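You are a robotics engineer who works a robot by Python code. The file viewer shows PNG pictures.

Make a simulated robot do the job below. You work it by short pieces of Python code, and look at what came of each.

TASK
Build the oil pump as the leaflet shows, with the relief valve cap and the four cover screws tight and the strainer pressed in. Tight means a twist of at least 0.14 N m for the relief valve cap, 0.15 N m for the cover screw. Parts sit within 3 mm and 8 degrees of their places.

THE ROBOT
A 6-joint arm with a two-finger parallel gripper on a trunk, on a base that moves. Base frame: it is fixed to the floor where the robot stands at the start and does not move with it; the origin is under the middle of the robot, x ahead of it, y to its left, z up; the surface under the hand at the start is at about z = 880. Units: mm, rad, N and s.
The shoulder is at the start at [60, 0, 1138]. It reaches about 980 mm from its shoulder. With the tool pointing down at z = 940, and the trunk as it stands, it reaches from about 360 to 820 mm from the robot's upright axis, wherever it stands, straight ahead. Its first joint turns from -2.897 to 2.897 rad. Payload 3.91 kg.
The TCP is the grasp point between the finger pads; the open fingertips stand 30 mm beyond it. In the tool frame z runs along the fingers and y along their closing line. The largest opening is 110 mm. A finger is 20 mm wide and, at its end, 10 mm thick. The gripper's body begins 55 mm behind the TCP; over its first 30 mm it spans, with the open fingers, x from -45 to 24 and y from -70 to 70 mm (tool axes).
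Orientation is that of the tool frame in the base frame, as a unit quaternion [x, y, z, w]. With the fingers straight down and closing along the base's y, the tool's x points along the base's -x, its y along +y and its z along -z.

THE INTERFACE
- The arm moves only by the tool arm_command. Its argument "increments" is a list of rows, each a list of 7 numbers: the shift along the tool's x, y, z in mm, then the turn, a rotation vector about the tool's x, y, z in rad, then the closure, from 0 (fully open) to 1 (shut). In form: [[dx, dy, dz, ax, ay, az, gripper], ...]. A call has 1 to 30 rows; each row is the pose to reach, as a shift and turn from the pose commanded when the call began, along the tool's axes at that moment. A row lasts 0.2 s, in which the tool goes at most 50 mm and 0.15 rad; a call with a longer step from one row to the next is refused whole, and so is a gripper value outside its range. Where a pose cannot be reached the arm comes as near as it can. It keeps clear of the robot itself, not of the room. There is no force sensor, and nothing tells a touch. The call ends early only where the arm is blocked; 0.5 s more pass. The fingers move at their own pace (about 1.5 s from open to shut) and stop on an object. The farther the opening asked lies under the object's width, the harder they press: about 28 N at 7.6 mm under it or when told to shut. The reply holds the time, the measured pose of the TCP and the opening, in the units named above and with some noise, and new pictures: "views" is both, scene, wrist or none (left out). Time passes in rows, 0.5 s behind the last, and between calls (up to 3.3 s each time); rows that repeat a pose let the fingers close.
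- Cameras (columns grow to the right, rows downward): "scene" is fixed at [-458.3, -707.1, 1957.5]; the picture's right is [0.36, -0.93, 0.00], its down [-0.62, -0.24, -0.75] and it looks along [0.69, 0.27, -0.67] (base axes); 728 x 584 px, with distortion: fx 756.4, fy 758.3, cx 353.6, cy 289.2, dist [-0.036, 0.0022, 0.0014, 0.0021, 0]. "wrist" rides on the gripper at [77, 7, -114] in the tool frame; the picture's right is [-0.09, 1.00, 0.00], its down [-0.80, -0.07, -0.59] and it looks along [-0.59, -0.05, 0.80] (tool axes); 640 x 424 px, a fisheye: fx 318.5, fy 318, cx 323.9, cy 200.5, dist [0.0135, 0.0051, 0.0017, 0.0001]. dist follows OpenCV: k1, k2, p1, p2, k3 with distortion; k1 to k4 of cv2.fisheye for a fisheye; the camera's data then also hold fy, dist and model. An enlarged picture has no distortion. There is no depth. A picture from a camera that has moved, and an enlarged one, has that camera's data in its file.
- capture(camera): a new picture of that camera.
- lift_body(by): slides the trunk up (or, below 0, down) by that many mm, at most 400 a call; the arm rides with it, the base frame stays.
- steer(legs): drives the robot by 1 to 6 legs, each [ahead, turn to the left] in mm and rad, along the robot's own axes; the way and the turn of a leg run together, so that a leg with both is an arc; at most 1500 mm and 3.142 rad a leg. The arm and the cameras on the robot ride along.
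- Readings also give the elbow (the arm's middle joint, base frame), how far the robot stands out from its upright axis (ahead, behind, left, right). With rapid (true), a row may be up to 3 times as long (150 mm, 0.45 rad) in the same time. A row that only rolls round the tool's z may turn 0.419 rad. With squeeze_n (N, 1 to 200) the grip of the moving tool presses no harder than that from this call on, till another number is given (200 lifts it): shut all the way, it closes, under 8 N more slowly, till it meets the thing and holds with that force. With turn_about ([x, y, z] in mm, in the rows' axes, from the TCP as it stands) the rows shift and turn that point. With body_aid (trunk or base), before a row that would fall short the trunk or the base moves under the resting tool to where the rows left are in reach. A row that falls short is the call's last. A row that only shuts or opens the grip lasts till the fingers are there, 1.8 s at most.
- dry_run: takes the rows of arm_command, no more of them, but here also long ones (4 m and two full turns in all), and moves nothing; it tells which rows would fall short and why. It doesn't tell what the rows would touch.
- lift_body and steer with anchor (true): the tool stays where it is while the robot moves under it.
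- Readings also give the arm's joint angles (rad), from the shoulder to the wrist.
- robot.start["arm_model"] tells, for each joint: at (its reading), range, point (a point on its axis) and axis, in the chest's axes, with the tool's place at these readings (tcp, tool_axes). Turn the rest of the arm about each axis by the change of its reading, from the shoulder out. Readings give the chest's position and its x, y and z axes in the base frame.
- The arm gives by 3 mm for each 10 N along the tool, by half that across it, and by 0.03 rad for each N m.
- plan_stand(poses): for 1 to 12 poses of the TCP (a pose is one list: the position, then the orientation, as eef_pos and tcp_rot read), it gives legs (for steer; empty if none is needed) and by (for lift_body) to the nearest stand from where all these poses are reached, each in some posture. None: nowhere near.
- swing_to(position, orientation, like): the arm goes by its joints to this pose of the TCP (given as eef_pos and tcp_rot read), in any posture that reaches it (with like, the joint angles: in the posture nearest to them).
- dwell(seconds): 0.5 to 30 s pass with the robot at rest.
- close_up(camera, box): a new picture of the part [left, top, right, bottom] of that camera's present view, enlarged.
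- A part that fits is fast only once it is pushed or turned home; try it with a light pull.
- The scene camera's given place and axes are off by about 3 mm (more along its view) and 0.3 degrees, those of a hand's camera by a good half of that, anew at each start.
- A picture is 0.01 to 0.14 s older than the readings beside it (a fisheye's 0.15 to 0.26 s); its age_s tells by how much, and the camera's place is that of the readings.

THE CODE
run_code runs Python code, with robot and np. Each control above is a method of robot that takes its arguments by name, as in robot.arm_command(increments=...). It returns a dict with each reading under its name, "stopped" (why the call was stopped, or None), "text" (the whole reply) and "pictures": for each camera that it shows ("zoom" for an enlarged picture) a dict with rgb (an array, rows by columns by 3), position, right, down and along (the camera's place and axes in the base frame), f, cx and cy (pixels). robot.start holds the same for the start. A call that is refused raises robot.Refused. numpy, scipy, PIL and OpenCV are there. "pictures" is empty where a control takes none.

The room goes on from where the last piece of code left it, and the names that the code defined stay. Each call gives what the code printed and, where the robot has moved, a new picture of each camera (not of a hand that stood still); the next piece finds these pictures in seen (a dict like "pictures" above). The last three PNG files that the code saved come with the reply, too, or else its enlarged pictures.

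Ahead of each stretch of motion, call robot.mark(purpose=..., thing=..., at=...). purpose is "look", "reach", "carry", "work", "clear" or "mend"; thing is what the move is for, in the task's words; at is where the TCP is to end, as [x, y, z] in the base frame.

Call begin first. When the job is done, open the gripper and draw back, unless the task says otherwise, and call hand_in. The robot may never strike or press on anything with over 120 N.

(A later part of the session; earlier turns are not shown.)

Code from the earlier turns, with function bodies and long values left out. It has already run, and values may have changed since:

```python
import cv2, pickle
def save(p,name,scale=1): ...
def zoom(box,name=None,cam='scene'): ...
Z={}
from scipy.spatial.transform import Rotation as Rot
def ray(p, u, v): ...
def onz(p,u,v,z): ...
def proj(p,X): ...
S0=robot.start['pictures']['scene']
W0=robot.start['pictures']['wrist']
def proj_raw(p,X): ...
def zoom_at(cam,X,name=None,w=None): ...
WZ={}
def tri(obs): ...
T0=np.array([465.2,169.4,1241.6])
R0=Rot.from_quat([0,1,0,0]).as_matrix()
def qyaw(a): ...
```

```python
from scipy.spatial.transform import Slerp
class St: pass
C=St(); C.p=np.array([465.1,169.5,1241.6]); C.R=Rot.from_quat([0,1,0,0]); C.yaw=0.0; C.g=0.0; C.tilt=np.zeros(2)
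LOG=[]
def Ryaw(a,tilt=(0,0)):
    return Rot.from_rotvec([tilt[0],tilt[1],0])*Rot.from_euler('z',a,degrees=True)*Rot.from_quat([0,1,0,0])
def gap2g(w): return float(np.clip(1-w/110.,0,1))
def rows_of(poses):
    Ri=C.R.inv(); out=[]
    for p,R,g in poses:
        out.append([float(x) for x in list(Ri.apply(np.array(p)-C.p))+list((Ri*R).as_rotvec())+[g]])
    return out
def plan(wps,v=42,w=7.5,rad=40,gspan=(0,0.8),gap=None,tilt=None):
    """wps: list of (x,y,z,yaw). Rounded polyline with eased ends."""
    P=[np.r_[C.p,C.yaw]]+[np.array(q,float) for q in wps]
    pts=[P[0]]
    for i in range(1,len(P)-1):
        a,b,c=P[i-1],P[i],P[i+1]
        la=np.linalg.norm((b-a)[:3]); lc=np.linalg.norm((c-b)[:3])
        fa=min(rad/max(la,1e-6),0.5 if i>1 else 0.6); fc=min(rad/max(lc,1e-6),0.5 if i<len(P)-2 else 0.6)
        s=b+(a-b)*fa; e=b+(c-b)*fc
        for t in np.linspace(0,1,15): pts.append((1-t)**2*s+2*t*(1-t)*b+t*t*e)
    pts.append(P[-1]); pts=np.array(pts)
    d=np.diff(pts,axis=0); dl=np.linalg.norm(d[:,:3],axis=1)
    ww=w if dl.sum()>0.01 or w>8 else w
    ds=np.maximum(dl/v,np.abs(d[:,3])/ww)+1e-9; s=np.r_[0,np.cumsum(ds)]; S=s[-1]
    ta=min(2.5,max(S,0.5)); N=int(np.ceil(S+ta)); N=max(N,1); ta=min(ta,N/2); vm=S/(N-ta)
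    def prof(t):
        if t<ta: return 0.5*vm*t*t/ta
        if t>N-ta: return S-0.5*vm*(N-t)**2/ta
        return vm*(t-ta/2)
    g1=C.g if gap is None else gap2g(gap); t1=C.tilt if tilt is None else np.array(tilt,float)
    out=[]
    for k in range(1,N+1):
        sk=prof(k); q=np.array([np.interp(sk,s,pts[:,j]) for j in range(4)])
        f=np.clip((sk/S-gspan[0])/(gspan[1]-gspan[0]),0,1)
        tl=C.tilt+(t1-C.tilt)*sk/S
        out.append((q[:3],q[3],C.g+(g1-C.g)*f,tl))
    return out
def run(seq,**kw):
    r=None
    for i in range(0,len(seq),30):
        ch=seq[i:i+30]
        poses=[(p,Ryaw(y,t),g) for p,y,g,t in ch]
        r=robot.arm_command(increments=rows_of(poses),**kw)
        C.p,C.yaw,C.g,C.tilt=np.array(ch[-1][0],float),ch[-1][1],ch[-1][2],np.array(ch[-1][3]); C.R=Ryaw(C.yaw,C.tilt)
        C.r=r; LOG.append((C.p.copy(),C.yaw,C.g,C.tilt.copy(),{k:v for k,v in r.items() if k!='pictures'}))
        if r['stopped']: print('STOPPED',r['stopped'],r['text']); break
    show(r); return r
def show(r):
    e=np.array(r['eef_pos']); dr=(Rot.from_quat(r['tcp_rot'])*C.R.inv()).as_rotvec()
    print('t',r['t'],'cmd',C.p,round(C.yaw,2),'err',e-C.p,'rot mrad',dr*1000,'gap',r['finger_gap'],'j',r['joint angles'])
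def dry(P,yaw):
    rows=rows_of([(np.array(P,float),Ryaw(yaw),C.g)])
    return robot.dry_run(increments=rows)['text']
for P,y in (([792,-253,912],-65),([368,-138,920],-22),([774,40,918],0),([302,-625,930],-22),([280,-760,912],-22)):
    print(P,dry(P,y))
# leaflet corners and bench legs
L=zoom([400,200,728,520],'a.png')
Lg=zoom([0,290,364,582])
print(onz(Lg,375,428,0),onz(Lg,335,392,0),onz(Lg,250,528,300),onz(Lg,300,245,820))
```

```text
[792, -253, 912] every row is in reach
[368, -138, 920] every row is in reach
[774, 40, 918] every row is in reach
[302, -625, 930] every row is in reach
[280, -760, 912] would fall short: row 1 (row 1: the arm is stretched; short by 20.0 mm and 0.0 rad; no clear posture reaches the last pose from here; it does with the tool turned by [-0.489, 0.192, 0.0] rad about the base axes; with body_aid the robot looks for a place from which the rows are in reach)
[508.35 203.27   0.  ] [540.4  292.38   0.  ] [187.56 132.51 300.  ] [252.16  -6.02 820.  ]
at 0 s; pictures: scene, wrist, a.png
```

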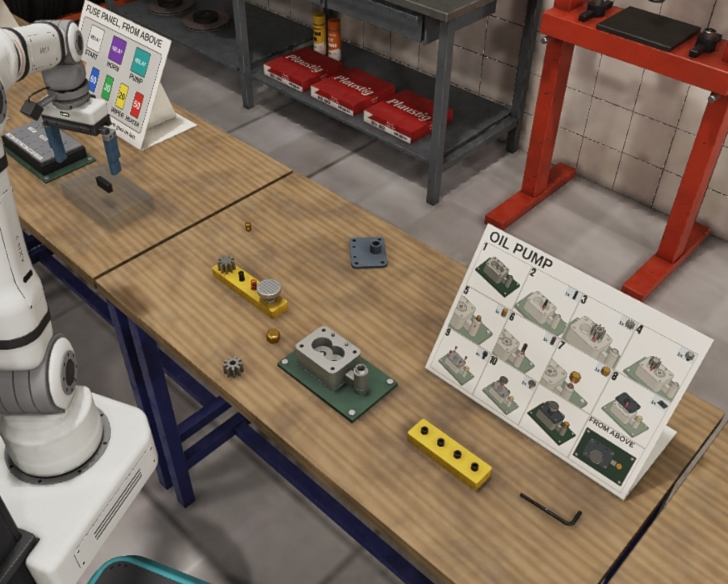

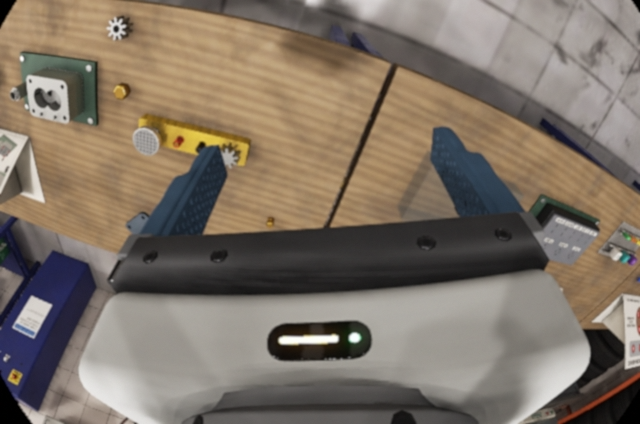

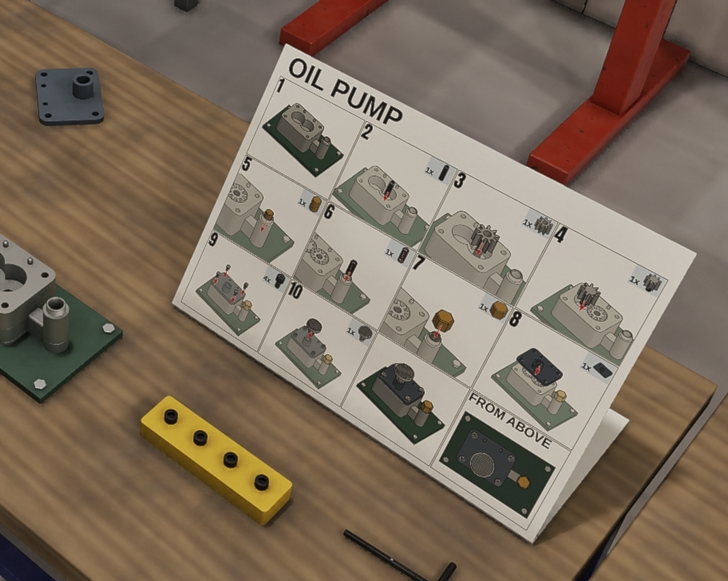

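```python
print('leaflet',onz(L,173,304,880),onz(L,535,542,880),tri([(L,286,44),(WZ['body'],297,498)]))
robot.mark(purpose='reach',thing='idler shaft',at=[588,-42,941])
r=run(plan([(588,-42,1060,-22.5),(588,-42,985,-22.5)],gap=30,rad=70))
print(r['text'])
```

```text
leaflet [ 506.36 -478.31  880.  ] [ 348.4  -869.17  880.  ] (array([ 579.63, -473.08, 1026.26]), array([144.94, 144.94]))
t 2.9 cmd [588. -42. 985.] -22.5 err [-1.2 -2.8 -0.3] rot mrad [-1.96  0.39  0.26] gap 29.9 j [0.082, 0.607, 0.0, 1.822, -0.003, 0.71, 0.314]
t: 2.9
eef_pos: [586.8, -44.8, 984.7]
tcp_rot: [0.195, 0.981, -0.001, 0.0]
finger_gap: 29.9
joint angles: [0.082, 0.607, 0.0, 1.822, -0.003, 0.71, 0.314]
elbow: [319.4, -22.4, 1446.5]
joints allow a turn about the tool's z of: [2.618, -3.316]
trunk travel left (down, up): [-563.0, 47.0]
robot x, y, heading: [2.0, -4.5, 0.003]
stands out: [638.0, 260.0, 263.0, 263.0]
chest position: [0.2, 0.0, 1138.0]
chest axes: [[1.0, 0.0001, -0.0001], [-0.0001, 1.0, 0.0001], [0.0001, -0.0001, 1.0]]
at 3 s; pictures: scene, wrist
```

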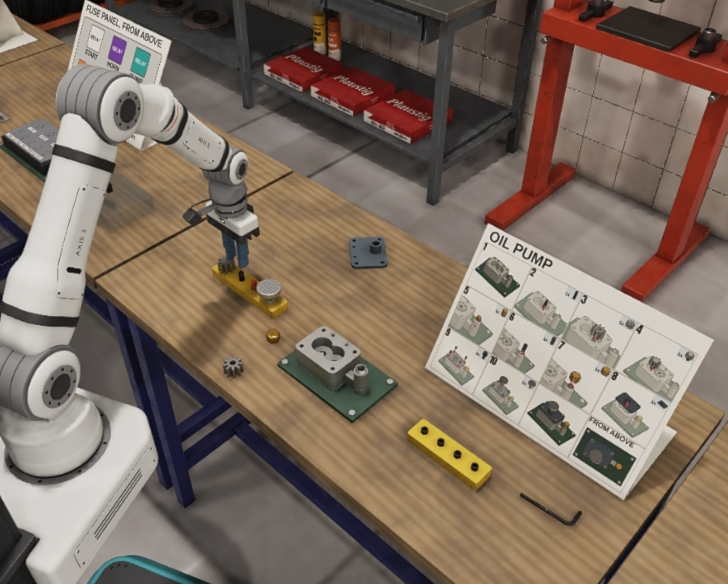

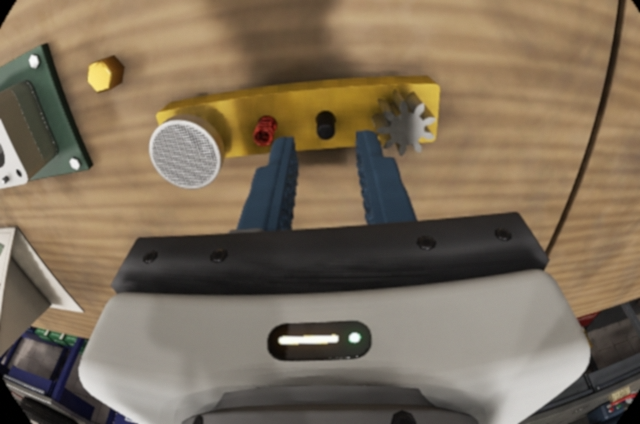

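```python
print({k:v for k,v in seen['wrist'].items() if k!='rgb'})
Rm=R0.T@np.c_[W0['right'],W0['down'],W0['along']]
print(Rm)
def camR(p): return np.c_[p['right'],p['down'],p['along']]
def toolof(p,cm=np.array([77,7,-114.])):
    R=camR(p)@Rm.T; return p['position']-R@cm, Rot.from_matrix(R)
print(toolof(W0)[0], toolof(seen['wrist'])[0], (toolof(seen['wrist'])[1]*C.R.inv()).as_rotvec()*1000)
V1={}
V1['c']=zoom([272,85,378,191],'a.png','wrist')
V1['g']=zoom([350,70,456,176],'b.png','wrist')
V1['s']=zoom_at('scene',[588,-42,935],'c.png',w=80)
print(V1['c']['position'])
```

```text
{'position': array([ 519.1,   -9. , 1099.2]), 'right': array([ 0.46,  0.89, -0.  ]), 'down': array([ 0.71, -0.37,  0.6 ]), 'along': array([ 0.53, -0.28, -0.8 ]), 'f': 318.5, 'cx': 323.9, 'cy': 200.5, 'fy': 318.0, 'dist': array([0.01, 0.01, 0.  , 0.  ]), 'model': 'fisheye', 'age_s': 0.17}
[[-0.09 -0.8  -0.59]
 [ 1.   -0.07 -0.05]
 [-0.   -0.59  0.8 ]]
[ 464.5  170.  1241.7] [587.74 -45.46 985.47] [-4.33 -1.68 -0.44]
[ 519.1   -9.  1099.2]
at 3 s; pictures: a.png, b.png, c.png
```

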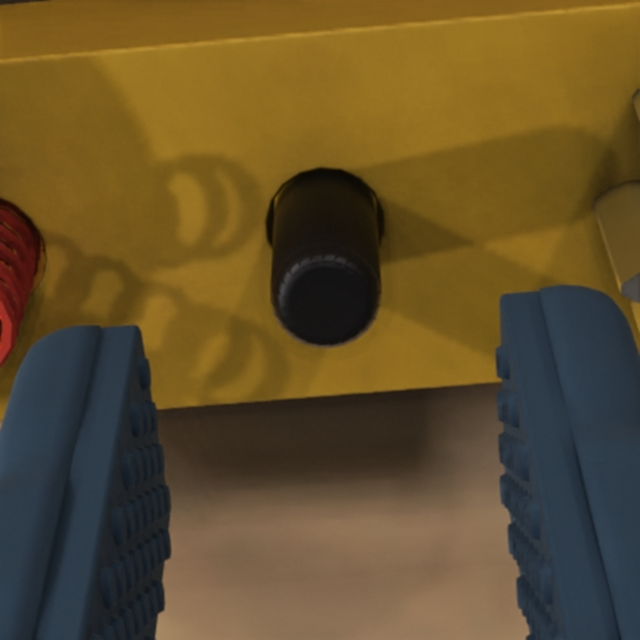

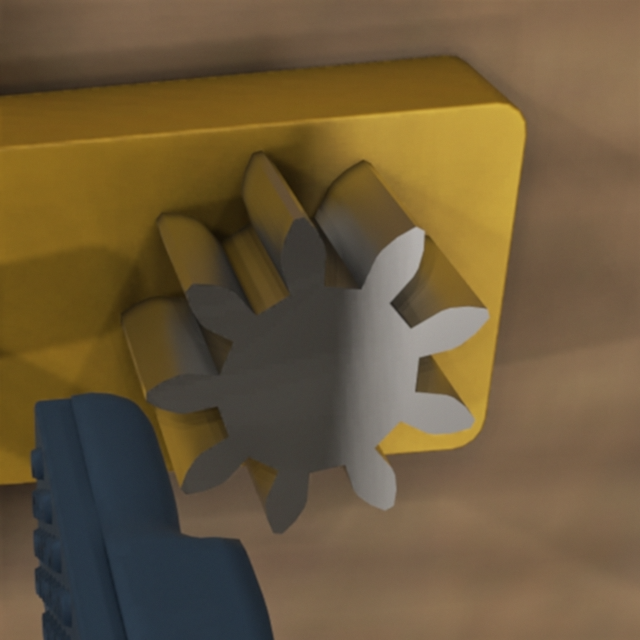

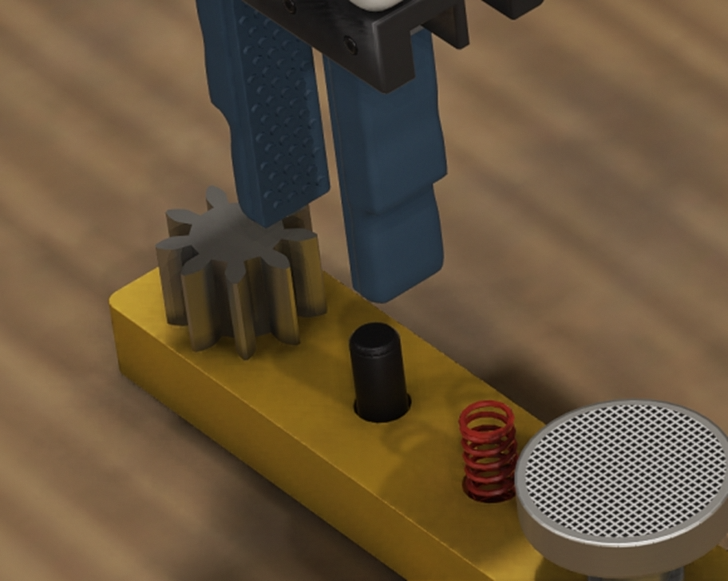

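```python
for i in range(6):
    r=robot.dwell(seconds=0.5); p=robot.capture(camera='wrist')['pictures']['wrist']
    print(r['t'],r['eef_pos'],r['tcp_rot'],r['finger_gap'],r['joint angles'],r['elbow'],toolof(p)[0],(toolof(p)[1]*C.R.inv()).as_rotvec()*1000)
```

```text
3.4 [587.2, -44.6, 984.4] [0.195, 0.981, -0.001, 0.0] 29.9 [0.082, 0.607, 0.0, 1.822, -0.003, 0.71, 0.314] [320.0, -19.6, 1447.5] [588.14 -45.24 985.27] [-4.35 -1.65 -0.21]
3.9 [587.1, -44.6, 984.5] [0.195, 0.981, -0.001, 0.0] 29.9 [0.082, 0.607, 0.0, 1.822, -0.003, 0.71, 0.314] [320.0, -19.6, 1447.5] [588.06 -45.24 985.27] [-4.35 -1.69 -0.2 ]
4.4 [587.1, -44.6, 984.5] [0.195, 0.981, -0.001, 0.0] 29.9 [0.082, 0.607, 0.0, 1.822, -0.003, 0.71, 0.314] [320.0, -19.6, 1447.5] [588.06 -45.24 985.27] [-4.32 -1.69 -0.23]
4.9 [587.1, -44.6, 984.5] [0.195, 0.981, -0.001, 0.0] 29.9 [0.082, 0.607, 0.0, 1.822, -0.003, 0.71, 0.314] [320.0, -19.6, 1447.5] [588.06 -45.24 985.27] [-4.35 -1.69 -0.2 ]
5.4 [587.1, -44.6, 984.5] [0.195, 0.981, -0.001, 0.0] 29.9 [0.082, 0.607, 0.0, 1.822, -0.003, 0.71, 0.314] [320.0, -19.6, 1447.5] [588.06 -45.24 985.27] [-4.35 -1.69 -0.2 ]
5.9 [587.1, -44.6, 984.5] [0.195, 0.981, -0.001, 0.0] 29.9 [0.082, 0.607, 0.0, 1.822, -0.003, 0.71, 0.314] [320.0, -19.6, 1447.5] [588.06 -45.24 985.27] [-4.35 -1.69 -0.2 ]
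at 6 s; pictures: scene, wrist
```

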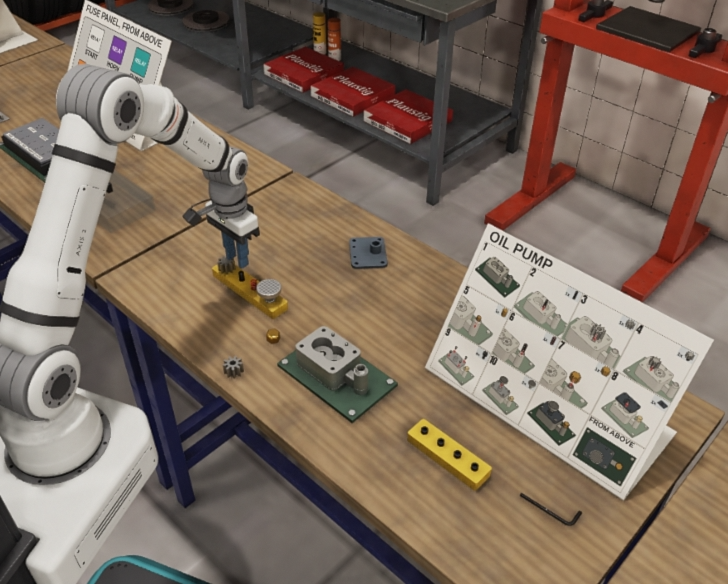

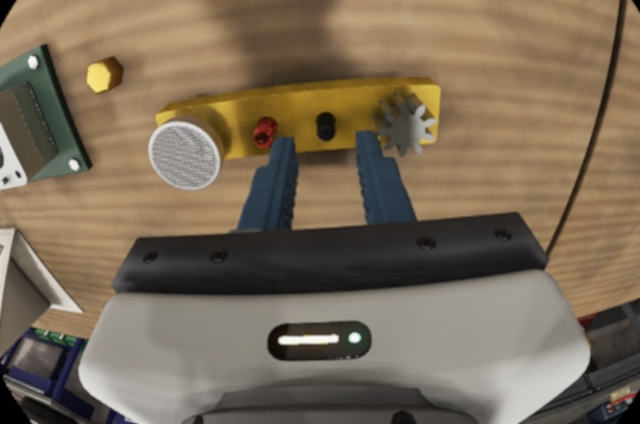

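```python
V1['c']=zoom([272,85,378,191],None,'wrist')
V1['g']=zoom([350,70,456,176],None,'wrist')
V1['f']=zoom([272,125,378,231],'a.png','wrist')
V1['st']=zoom([140,100,246,206],None,'wrist')
V1['sp']=zoom([215,80,321,186],None,'wrist')
V1['cap']=zoom([20,30,126,136],'b.png','wrist')
V1['body']=zoom([0,100,100,200],'c.png','wrist')
V1['s']=zoom_at('scene',[588,-42,935],None,w=80)
V1['eef']=np.array(r['eef_pos'])
```

```text
at 6 s; pictures: a.png, b.png, c.png
```

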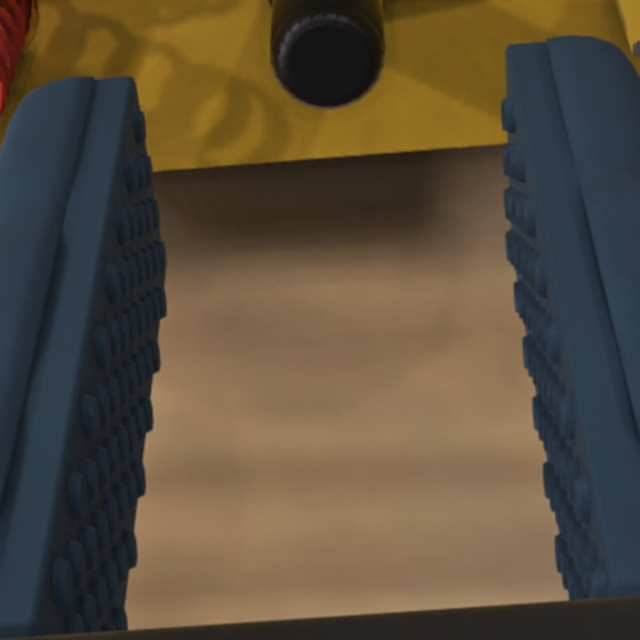

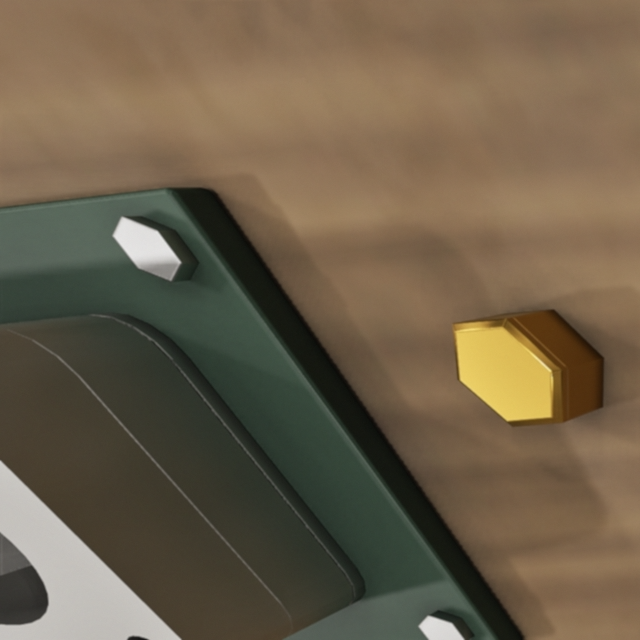

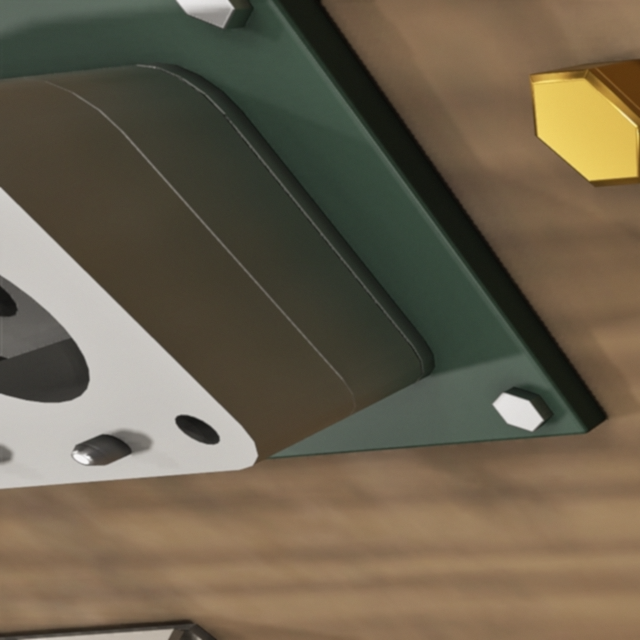

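```python
from scipy.optimize import least_squares
from scipy.ndimage import map_coordinates, gaussian_filter
def crop(p,u,v,s=30,k=8,gain=1.0,marks=()):
    im=p['rgb'] if isinstance(p,dict) else p
    M=np.array([[k,0,-(u-s)*k],[0,k,-(v-s)*k]],float)
    o=cv2.warpAffine(im,M,(2*s*k,2*s*k),flags=cv2.INTER_CUBIC); o=np.clip(o*gain,0,255).astype(np.uint8)
    c=s*k
    cv2.line(o,(c-14,c),(c-4,c),(255,0,0),1);cv2.line(o,(c+4,c),(c+14,c),(255,0,0),1);cv2.line(o,(c,c-14),(c,c-4),(255,0,0),1);cv2.line(o,(c,c+4),(c,c+14),(255,0,0),1)
    cv2.putText(o,'%.1f,%.1f'%(u,v),(4,16),0,0.5,(0,255,0),1)
    return o
def sheet(ims,name,n=4):
    while len(ims)%n: ims.append(np.zeros_like(ims[0]))
    save(np.vstack([np.hstack(ims[i:i+n]) for i in range(0,len(ims),n)]),name)
sheet([crop(WZ['fl'],362,165,20,7,1.6),crop(WZ['fl'],416,335,20,7,1.6),crop(WZ['fr'],301,164,20,7,1.6),crop(WZ['fr'],277,343,20,7,1.6),
 crop(V1['f'],134,76,20,7,1.8),crop(V1['f'],506,45,20,7,1.8),crop(V1['f'],36,632,20,7,1.8),crop(V1['f'],612,596,20,7,1.8),
 crop(Z['fL'],279,428,20,7,2),crop(Z['fL'],379,348,20,7,2),crop(V1['s'],265,228,20,7,2),crop(V1['s'],330,189,20,7,2)],'a.png')
save(np.hstack([V1['g']['rgb'],V1['c']['rgb']]),'b.png')
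save(np.hstack([V1['st']['rgb'],V1['sp']['rgb']]),'c.png')
```

```text
at 6 s; pictures: a.png, b.png, c.png
```

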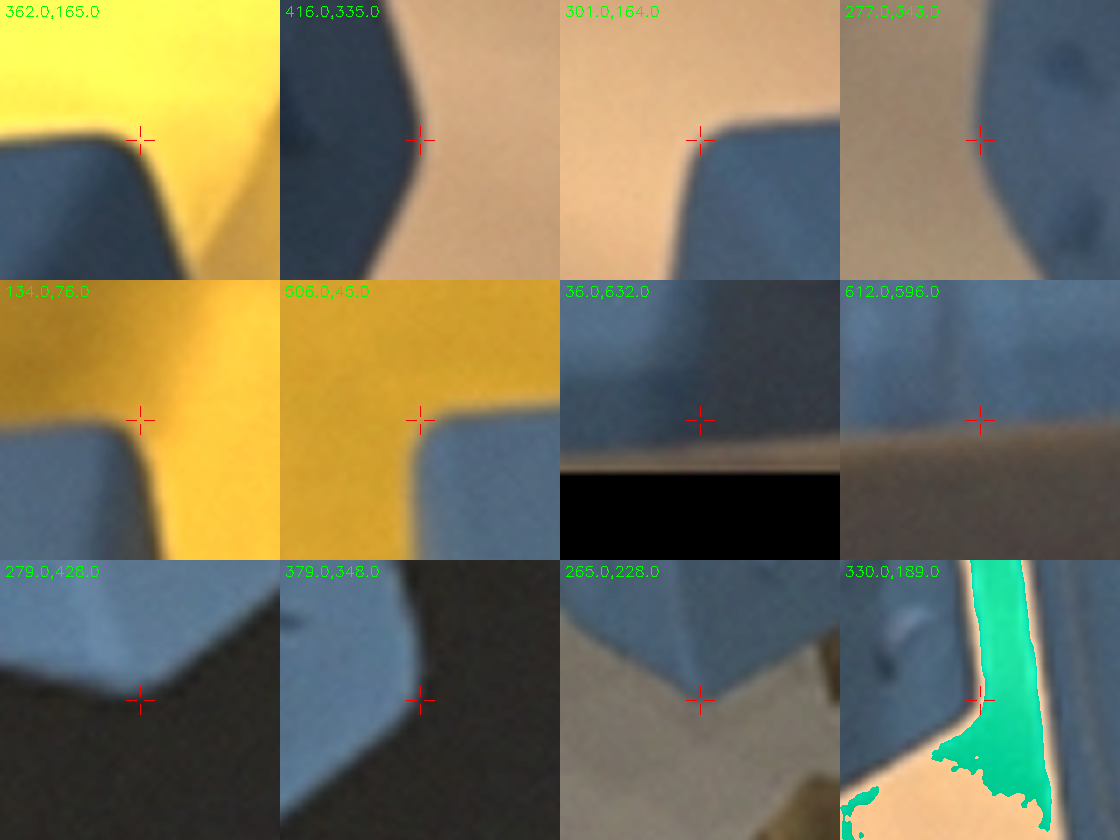

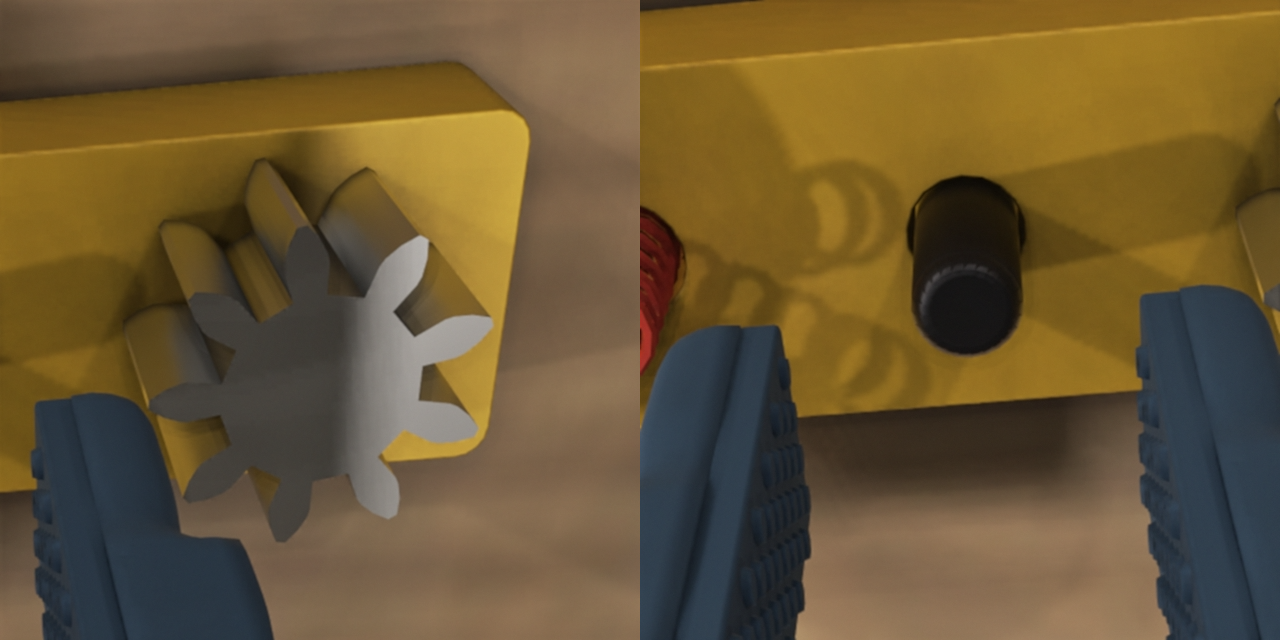

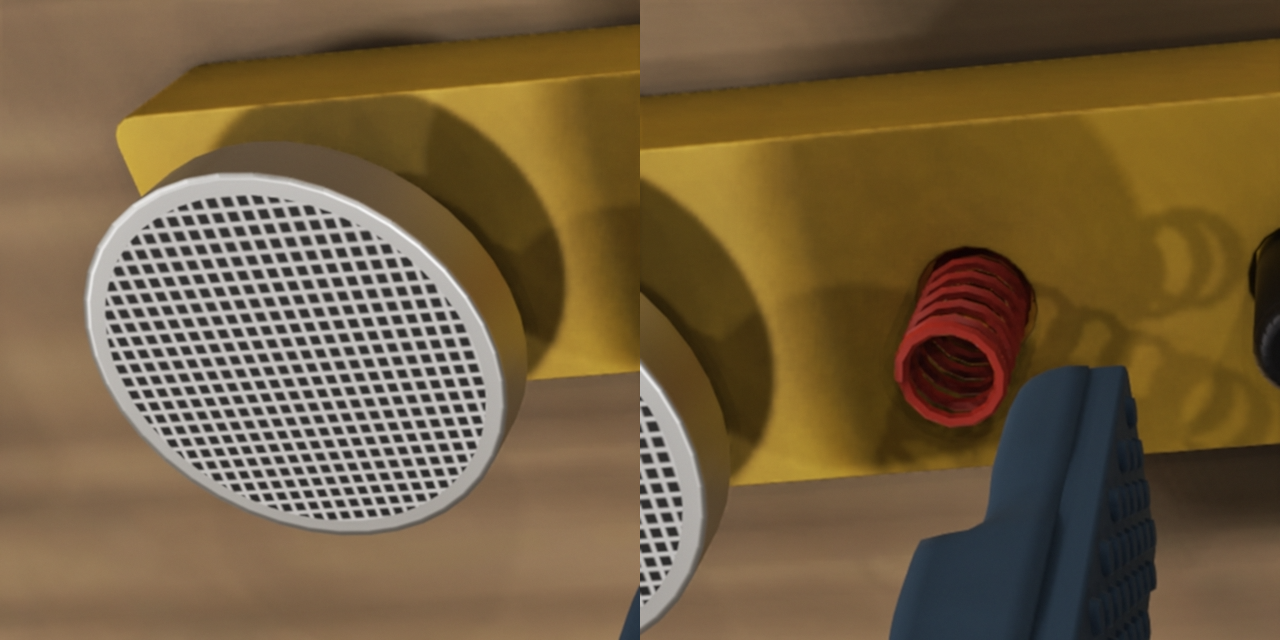

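```python
CM=np.array([77,7,-114.])
CAL=dict(w=np.zeros(6),s=np.zeros(6))
def iswrist(p): return np.linalg.norm(p['position']-S0['position'])>1
def orth(R):
    U,_,Vt=np.linalg.svd(R); return U@Vt
Rm=orth(Rm)
def toolof(p):
    R=orth(camR(p))@Rm.T; return p['position']-R@CM, R
def cal(p,w=None,s=None,dp=None):
    q=dict(p)
    if iswrist(p):
        w=CAL['w'] if w is None else w
        t,R=toolof(p)
        if dp is not None: t=t+dp[:3]; R=Rot.from_rotvec(dp[3:]*1e-3).as_matrix()@R
        q['position']=t+R@(CM+w[:3]); M=R@Rot.from_rotvec(w[3:]*1e-3).as_matrix()@Rm; q['t']=t; q['R']=R
    else:
        s=CAL['s'] if s is None else s
        q['position']=p['position']+s[:3]; M=Rot.from_rotvec(s[3:]*1e-3).as_matrix()@orth(camR(p))
    q['right'],q['down'],q['along']=M.T
    return q
def gray(p,sig=0.8,ch=None):
    im=p['rgb'].astype(float); g=im.mean(2) if ch is None else im@np.array(ch,float)
    return gaussian_filter(g,sig)
def edge_search(g,uv,n,w,pol):
    s=np.arange(-w,w+0.01,0.25)
    P=uv[:,None,:]+s[None,:,None]*n[:,None,:]
    I=map_coordinates(g,[P[...,1],P[...,0]],order=1,mode='nearest')
    D=np.gradient(I,axis=1)*4; D=gaussian_filter(D,(0,2)); D=np.abs(D) if pol==0 else D*pol
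    i=D.argmax(1); ok=(i>0)&(i<len(s)-1)&(uv[:,0]>3)&(uv[:,1]>3)&(uv[:,0]<g.shape[1]-4)&(uv[:,1]<g.shape[0]-4)
    return uv+s[i][:,None]*n, D.max(1), ok
def onzs(p,uv,z):
    d=p['right']*((uv[:,0:1]-p['cx'])/p['f'])+p['down']*((uv[:,1:2]-p['cy'])/p['f'])+p['along']
    return p['position']+d*((z-p['position'][2])/d[:,2:3])
def fitcirc(p,c,r,pol=1,w=(6,3,2),arc=(0,360),fixr=False,ch=None,vis=None,thr=1.5):
    """p: calibrated picture; horizontal circle about c; pol=+1: brighter outside"""
    g=gray(p,ch=ch); c=np.array(c,float); a=np.radians(np.linspace(arc[0],arc[1],90,endpoint=False)); e=np.c_[np.cos(a),np.sin(a),0*a]
    for ww in w:
        uv=proj(p,c+r*e); t=proj(p,c+r*np.c_[np.cos(a+.01),np.sin(a+.01),0*a])-uv; n=np.c_[t[:,1],-t[:,0]]; n/=np.linalg.norm(n,axis=1)[:,None]
        n*=np.sign(((uv-proj(p,c))*n).sum(1))[:,None]
        q,st,ok=edge_search(g,uv,n,ww,pol); ok&=st>thr
        X=onzs(p,q[ok],c[2])[:,:2]; r0=r
        f=lambda x:np.linalg.norm(X-x[:2],axis=1)-(r0 if fixr else x[2])
        o=least_squares(f,[c[0],c[1],r],loss='soft_l1',f_scale=0.08); c[:2]=o.x[:2]; r=r0 if fixr else o.x[2]
    if vis is not None:
        for u,v in q[ok]: cv2.circle(vis,(int(round(u*16)),int(round(v*16))),12,(0,255,0),-1,cv2.LINE_AA,4)
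    return c,r,float(np.median(np.abs(o.fun))),int(ok.sum())
OBS=[]  # (pic, pose id, u, v, name or tool point, sigma px)
def addc(p,pid,name,u,v,z,r,pol=1,sig=1.0,**kw):
    q=cal(p); c,rr,e,n=fitcirc(q,onz(q,u,v,z),r,pol,**kw); uv=proj(q,c)
    print(pid,name,c,round(rr,2),round(e,3),n,uv-[u,v]); OBS.append((p,pid,uv[0],uv[1],name,sig))
for n,a,b in [('hFL',(148,143),(450.5,342.5)),('hBL',(281,48.5),(486.5,457)),('hBR',(467,178.5),(304,408.5)),('hFR',(334,278.5),(249,285.5))]:
    addc(Z['body'],'S',n,*a,935,4.2,sig=0.5); addc(WZ['body'],0,n,*b,935,4.2,sig=0.7)
addc(V1['body'],1,'hBL',197,429,935,4.2)
addc(Z['gear'],'S','igear',227,345,901,6,sig=0.5); addc(WZ['gear'],0,'igear',341,230,901,6,sig=0.7)
for p,pid,uv in ((Z['rack'],'S',(445,310)),(WZ['rack'],0,(81,309)),(V1['st'],1,(294,352))): addc(p,pid,'strainer',*uv,933,23,pol=-1,w=(10,4,2),sig=1.5)
for p,pid,u,v,n,s in [(Z['body'],'S',48,234,'boltFL',1),(WZ['body'],0,568,297,'boltFL',1),(V1['cap'],1,146.5,248,'boltFL',1.5),(WZ['body'],0,611,480.5,'boltBL',1),(V1['body'],1,518.5,412,'boltBL',1.5),
  (Z['body'],'S',450,540,'boltFR',1),(WZ['body'],0,154,173,'boltFR',1),
  (Z['rack'],'S',352,275,'spring',1),(WZ['rack'],0,265,335,'spring',1),(V1['sp'],1,309,373,'spring',1.5),
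  (Z['rack'],'S',278,222,'shaft',1),(WZ['rack'],0,385,368,'shaft',1),(V1['c'],1,328,313,'shaft',2),
  (Z['gear'],'S',470,164,'cap',1.5),(WZ['gear'],0,425,547,'cap',1.5),(V1['cap'],1,503,374,'cap',2)]: OBS.append((p,pid,u,v,n,s))
# finger pad corners: (sx, y, pose)
for p,pid,u,v,sx,y,s in [(WZ['fl'],0,361,164,1,-55,1),(WZ['fl'],0,417.5,335,-1,-55,1.5),(WZ['fr'],0,301,162.5,1,55,1),(WZ['fr'],0,276,343,-1,55,1.5),
   (V1['f'],1,133.5,75.5,1,-14.95,1),(V1['f'],1,505,44,1,14.95,1),(Z['fL'],0,279,428.5,1,55,2),(Z['fL'],0,379.5,348,-1,55,2),(V1['s'],1,265,229,1,14.95,1.5),(V1['s'],1,330,190,-1,14.95,1.5)]:
    OBS.append((p,pid,u,v,(sx,y),s))
POSE={0:WZ['fl'],1:V1['f']}
def BA(sp=0.5,sr=1.5,verbose=True):
    names=sorted({o[4] for o in OBS if isinstance(o[4],str)}); ids=sorted(POSE,key=str)
    X0=[tri([(cal(o[0]),o[2],o[3]) for o in OBS if o[4]==n])[0] for n in names]
    x0=np.r_[CAL['w'],CAL['s'],9.6,0.2,np.zeros(6*len(ids)),np.ravel(X0)]
    TP={k:toolof(POSE[k]) for k in ids}
    def un(x): return x[:6],x[6:12],x[12],x[13],dict(zip(ids,x[14:14+6*len(ids)].reshape(-1,6))),dict(zip(names,x[14+6*len(ids):].reshape(-1,3)))
    def f(x):
        w,s,hw,gy,dp,X=un(x); out=[]; cache={}
        for p,pid,u,v,n,sg in OBS:
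            key=pid if iswrist(p) else 'S'
            if key not in cache: cache[key]=cal(p,w,s,dp.get(pid))
            q=dict(cache[key]); q['f'],q['cx'],q['cy']=p['f'],p['cx'],p['cy']
            if isinstance(n,str): P=X[n]
            else:
                t,R=TP[pid]; P=t+dp[pid][:3]+Rot.from_rotvec(dp[pid][3:]*1e-3).apply(R@np.array([n[0]*hw,n[1]+np.sign(n[1])*gy,30-(10-hw)]))
            out.append((proj(q,P)-[u,v])/sg)
        pri=[w[:3]/2,w[3:]/4,s[:3]/4,s[3:]/5,[(hw-9.7)/0.3,(gy-0.2)/0.3]]+[np.r_[d[:3]/sp,d[3:]/sr] for d in dp.values()]
        if 'hFR' in X: pri.append([(X[k][2]-X['hFL'][2])/0.05 for k in ('hBL','hBR','hFR')])
        return np.concatenate(out+pri)
    o=least_squares(f,x0,loss='soft_l1',f_scale=2); w,s,hw,gy,dp,X=un(o.x)
    sd=np.sqrt(np.diag(np.linalg.inv(o.jac.T@o.jac)))
    CAL['w'],CAL['s']=w,s
    print('cost',o.cost,'n',len(o.fun),'\nw',w,sd[:6],'\ns',s,sd[6:12],'hw',hw,gy)
    for k in dp: print('dp',k,dp[k])
    if verbose:
        for n in X: print(n,X[n])
        for ob,e in zip(OBS,o.fun[:2*len(OBS)].reshape(-1,2)):
            if np.abs(e).max()>1.5: print('  res',ob[1],ob[4],e)
    return X,dp
PT,DP=BA()
```

```text
S hFL [ 425.37 -256.69  935.  ] 3.97 0.002 90 [ 0.05 -0.28]
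0 hFL [ 427.01 -257.79  935.  ] 3.76 0.006 90 [-0.68  0.21]
S hBL [ 478.96 -279.02  935.  ] 3.96 0.002 90 [-0.04 -0.19]
0 hBL [ 480.5 -279.9  935. ] 3.73 0.004 90 [-0.06 -0.51]
S hBR [ 447.47 -354.96  935.  ] 3.99 0.0 90 [-0.28 -0.45]
0 hBR [ 448.98 -355.43  935.  ] 3.74 0.006 90 [-0.7  -0.51]
S hFR [ 393.89 -332.69  935.  ] 3.99 0.001 90 [ 0.07 -0.15]
0 hFR [ 395.5  -333.35  935.  ] 3.78 0.015 90 [-0.07 -0.1 ]
1 hBL [ 482.   -284.63  935.  ] 3.94 0.004 90 [0.22 0.43]
S igear [ 366.95 -138.18  901.  ] 6.2 0.0 90 [-0.17  0.05]
0 igear [ 369.22 -139.38  901.  ] 6.11 0.001 90 [-0.03  0.82]
S strainer [ 552.59 -126.08  933.  ] 23.12 0.255 59 [-0.53  5.7 ]
0 strainer [ 555.39 -124.58  933.  ] 23.04 0.163 50 [2.83 0.16]
1 strainer [ 556.24 -128.44  933.  ] 22.87 0.093 30 [ 2.1  -1.21]
cost 18.7641101181942 n 109 
w [-0.6  -0.74 -2.01  4.54 -3.82  3.34] [0.36 0.32 0.33 1.74 2.19 1.14] 
s [-0.05 -2.4   2.14 -0.99 -1.92 -2.18] [2.41 3.39 2.6  1.92 1.63 1.59] hw 9.630576838749679 0.6671212823580023
dp 0 [ 0.12 -0.38  0.21 -0.81 -0.52 -0.26]
dp 1 [-0.12  0.42 -0.24  0.22  0.17 -0.04]
boltBL [ 512.08 -270.33  893.71]
boltFL [ 417.64 -229.66  894.53]
boltFR [ 348.6  -394.44  894.57]
cap [ 474.87 -177.01  899.14]
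hBL [ 481.56 -284.65  938.86]
hBR [ 449.77 -360.52  938.87]
hFL [ 427.94 -262.19  938.86]
hFR [ 396.23 -338.11  938.86]
igear [ 370.53 -143.27  903.81]
shaft [592.63 -47.64 923.55]
spring [577.1  -84.23 922.32]
strainer [ 556.6  -130.43  934.93]
  res 0 strainer [-1.42 -2.38]
  res 0 shaft [1.44 1.67]
at 6 s; pictures: none, as the robot has not moved
```

```python
for i,o in enumerate(OBS):
    if o[4]=='strainer': OBS[i]=o[:5]+(5,)
def wpic(box=(272,95,378,201),name=None): return zoom(list(box),name,'wrist')
def now():
    p=robot.capture(camera='wrist')['pictures']['wrist']; t,R=toolof(p)
    return t,(Rot.from_matrix(R)*C.R.inv()).as_rotvec()*1000
C.off=now()[0]-C.p
def go(wps,**kw):
    return run(plan([tuple(np.array(q[:3],float)-C.off)+(q[3],) for q in wps],**{k:v for k,v in kw.items() if k not in('squeeze_n',)}),**{k:v for k,v in kw.items() if k in('squeeze_n',)})
robot.mark(purpose='reach',thing='idler shaft',at=[592,-47,945])
r=go([(592.6,-47.6,965,-22.5),(592.6,-47.6,945.5,-22.5)],v=14,gap=22,rad=10)
```

```text
t 7.4 cmd [592.55 -44.36 945.23] -22.5 err [ 0.55  0.06 -1.83] rot mrad [ 0.39  1.96 -1.7 ] gap 21.9 j [0.082, 0.688, 0.0, 1.812, -0.003, 0.644, 0.314]
at 7 s; pictures: scene, wrist
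```

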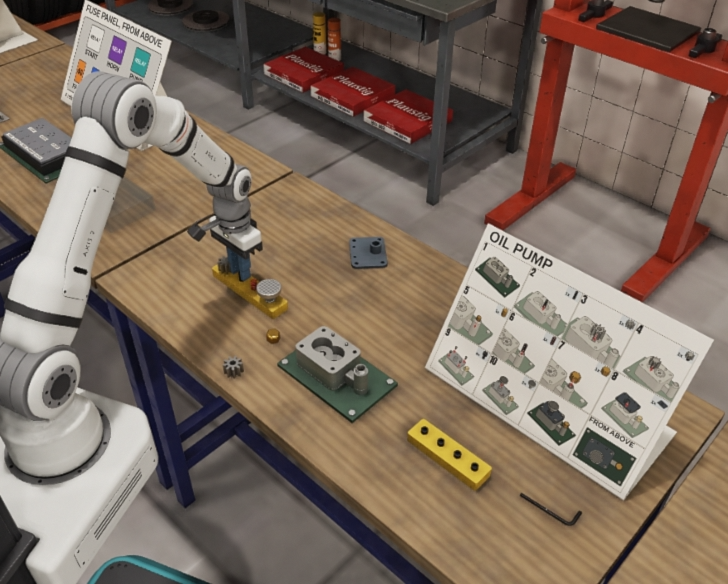

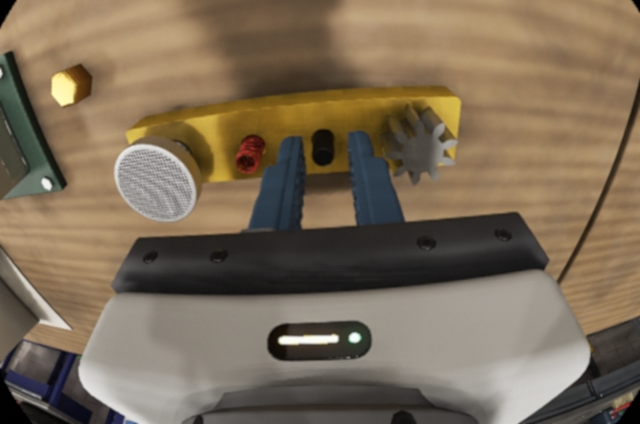

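```python
print(now())
V2={}
V2['c']=wpic(name='a.png')
V2['s']=zoom_at('scene',[592,-47,925],'b.png',w=60)
V2['g']=zoom([372,100,478,206],None,'wrist')
V2['cap']=zoom([0,50,106,156],None,'wrist')
V2['sp']=zoom([205,105,311,211],None,'wrist')
save(np.hstack([V2['g']['rgb'],V2['cap']['rgb'],V2['sp']['rgb']]),'c.png')
```

```text
(array([593.47, -45.98, 945.25]), array([-3.38, -0.36, -0.83]))
at 7 s; pictures: a.png, b.png, c.png
```

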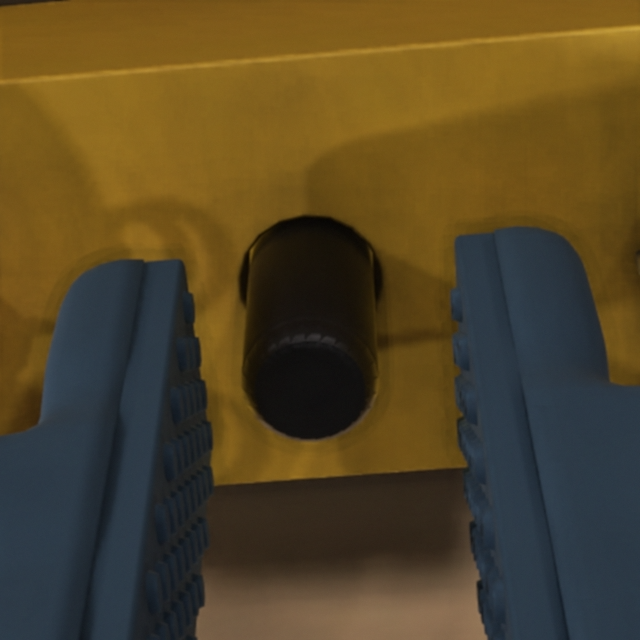

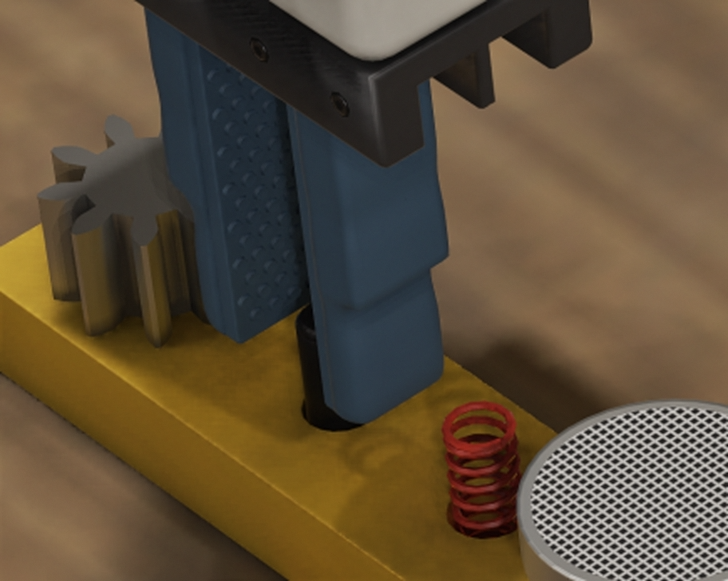

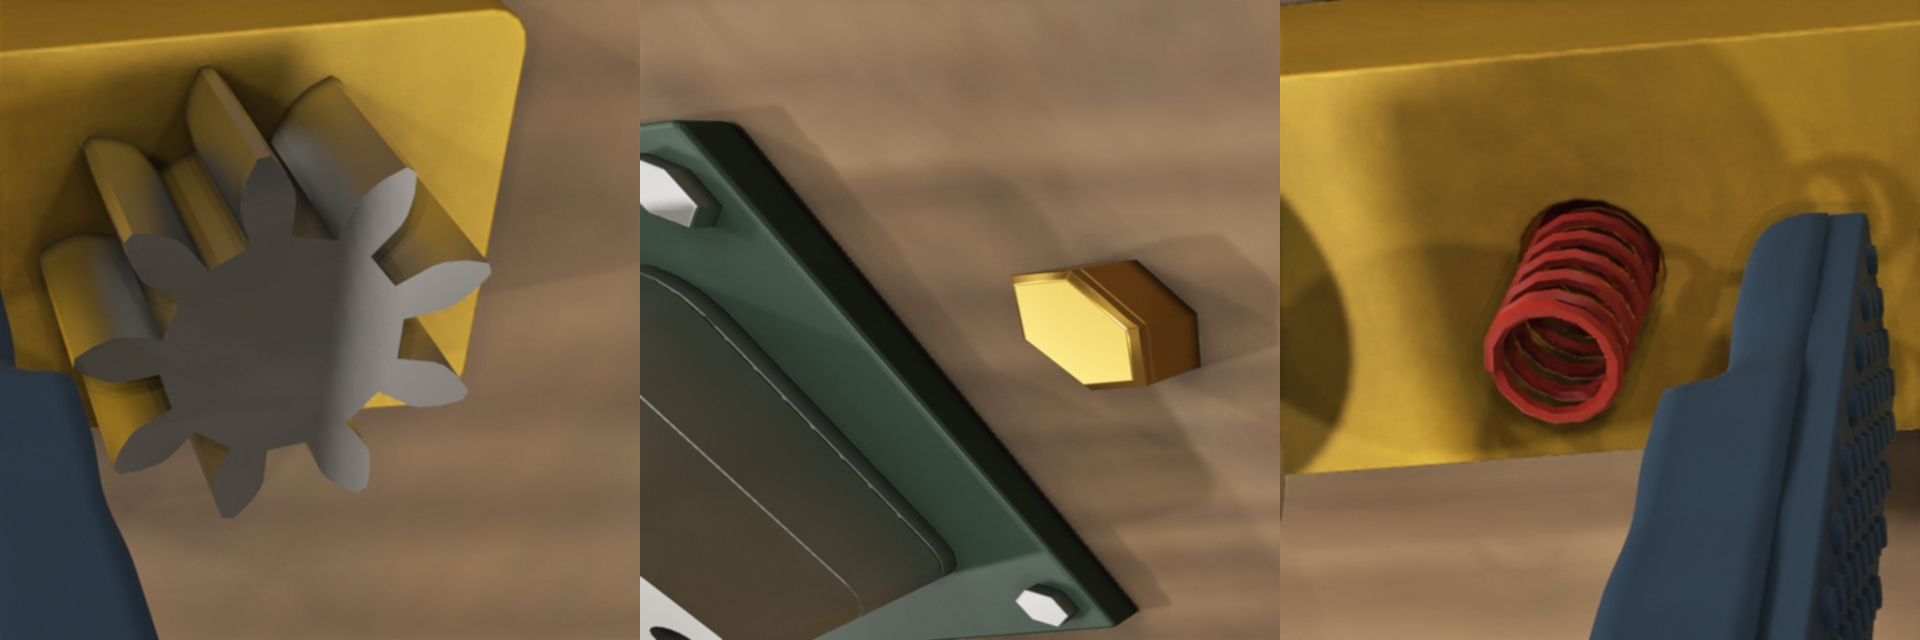

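```python
g1=[(304,227),(423,238),(491,322),(477,430),(394,516),(283,541),(186,499),(151,403),(193,295)]
g2=[(265,157),(411,169),(489,268),(466,395),(361,490),(227,517),(116,468),(75,361),(127,237)]
sheet([crop(V1['g'],*q,14,6,1.4) for q in g1]+[crop(V2['g'],*q,14,6,1.4) for q in g2],'a.png',9)
POSE[2]=V2['c']
for i in range(9):
    OBS.append((V1['g'],1,*g1[i],'tip%d'%i,1.2)); OBS.append((V2['g'],2,*g2[i],'tip%d'%i,1.2))
for p,pid,u,v,n,s in [(V2['c'],2,310,391,'shaft',2),(V2['sp'],2,272,356,'spring',1.5),(V2['cap'],2,400,607,'boltBL',1.5),(V2['cap'],2,432,331,'cap',2),(V2['s'],'S',479.5,423,'spring',1.5),(V1['s'],'S',486,419,'spring',1.5),
   (V2['c'],2,183,259.5,(1,-10.95),1),(V2['c'],2,455,236.5,(1,10.95),1),(V2['s'],2,238,345,(1,10.95),2)]: OBS.append((p,pid,u,v,n,s))
PT,DP=BA(sp=0.3,sr=0.8)
AM=robot.start['arm_model']
def fk(j,chest=(0.2,0.1,1138.0)):
    p=np.array(AM['tcp'],float); R=np.array(AM['tool_axes'],float).T
    for i in range(6,-1,-1):
        ax=np.array(AM['axis'][i]); 
        if not ax.any(): continue
        Q=Rot.from_rotvec(ax/np.linalg.norm(ax)*(j[i]-AM['at'][i])).as_matrix(); o=np.array(AM['point'][i]); p=o+Q@(p-o); R=Q@R
    return p+chest,R
for j,pic in ((robot.start['joint angles'],W0),(LOG[0][4]['joint angles'],V1['c']),(LOG[1][4]['joint angles'],V2['c'])):
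    p,R=fk(j); t,Rc=toolof(pic); print(p,t,t-p,Rot.from_matrix(Rc@R.T).as_rotvec()*1000)
q=cal(V2['c'],dp=DP[2]); print('shaft in tool',q['R'].T@(PT['shaft']-q['t']))
```

```text
cost 36.15232968109251 n 169 
w [-0.42 -0.77 -2.14  4.53 -4.34  3.1 ] [0.27 0.23 0.27 1.27 1.61 0.96] 
s [-1.72 -2.04  3.54 -1.72 -1.92 -2.86] [1.92 3.16 2.32 1.76 1.41 1.44] hw 9.636881579009412 0.7194689595916764
dp 0 [ 0.11 -0.19  0.1  -0.52 -0.15 -0.24]
dp 1 [ 0.02  0.15 -0.76  0.58 -0.23 -0.34]
dp 2 [-0.11  0.04  0.44 -0.38  0.21  0.65]
boltBL [ 512.12 -270.12  893.51]
boltFL [ 417.7  -229.91  893.91]
boltFR [ 348.59 -394.85  893.85]
cap [ 475.02 -177.19  898.33]
hBL [ 481.65 -284.98  938.29]
hBR [ 449.9  -360.91  938.29]
hFL [ 428.01 -262.45  938.29]
hFR [ 396.26 -338.44  938.28]
igear [ 370.51 -143.38  903.2 ]
shaft [593.01 -47.74 922.9 ]
spring [577.34 -84.43 921.38]
strainer [ 556.73 -130.66  934.48]
tip0 [594.3    2.77 924.1 ]
tip1 [601.13  13.62 924.42]
tip2 [613.49  17.44 924.8 ]
tip3 [624.44  12.29 926.53]
tip4 [632.     0.88 924.49]
tip5 [629.66 -11.9  923.63]
tip6 [619.35 -19.99 922.99]
tip7 [605.33 -19.1  924.41]
tip8 [595.74 -10.4  924.29]
  res 1 spring [ 1.71 -0.44]
  res 0 shaft [1.31 1.93]
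  res 2 spring [-0.58  3.12]
  res 2 (1, 10.95) [ 1.53 -4.36]
[ 465.28  169.44 1241.81] [ 464.5  170.  1241.7] [-0.78  0.56 -0.11] [-0.22  0.54 -0.1 ]
[588.47 -43.77 984.93] [588.05 -45.24 985.27] [-0.42 -1.47  0.34] [-2.24  0.73  0.73]
[592.63 -44.08 944.41] [593.47 -45.98 945.25] [ 0.84 -1.89  0.84] [-1.83 -2.91 -0.02]
shaft in tool [-0.33 -1.73 22.79]
at 7 s; pictures: a.png
```

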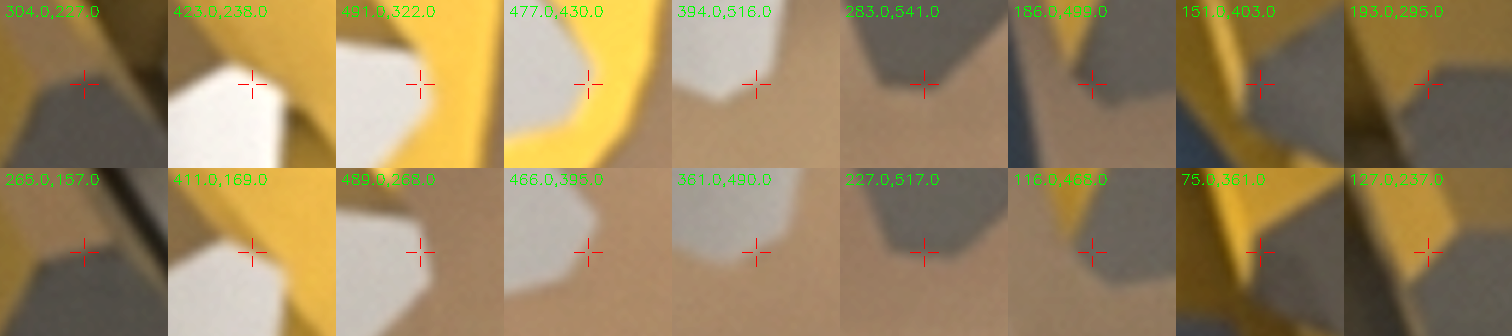

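```python
def tax(): 
    M=Ryaw(C.yaw).as_matrix(); return M[:,0],M[:,1]
def nudge(dx=0,dy=0,dz=0,dyaw=0,gap=None,n=1,**kw):
    """dx, dy along the tool's x, y; dz up"""
    ex,ey=tax(); d=ex*dx+ey*dy+np.array([0,0,dz]); g=C.g if gap is None else gap2g(gap)
    return run([(C.p+d*k/n,C.yaw+dyaw*k/n,C.g+(g-C.g)*k/n,C.tilt) for k in range(1,n+1)],**kw)
r=nudge(-0.2,-1.7,0,gap=17)
```

```text
t 8.2 cmd [592.09 -46.   945.23] -22.5 err [ 0.11 -0.7  -1.43] rot mrad [ 0.39  1.96 -1.7 ] gap 17.0 j [0.086, 0.688, 0.0, 1.813, -0.003, 0.644, 0.311]
at 8 s; pictures: scene, wrist
```

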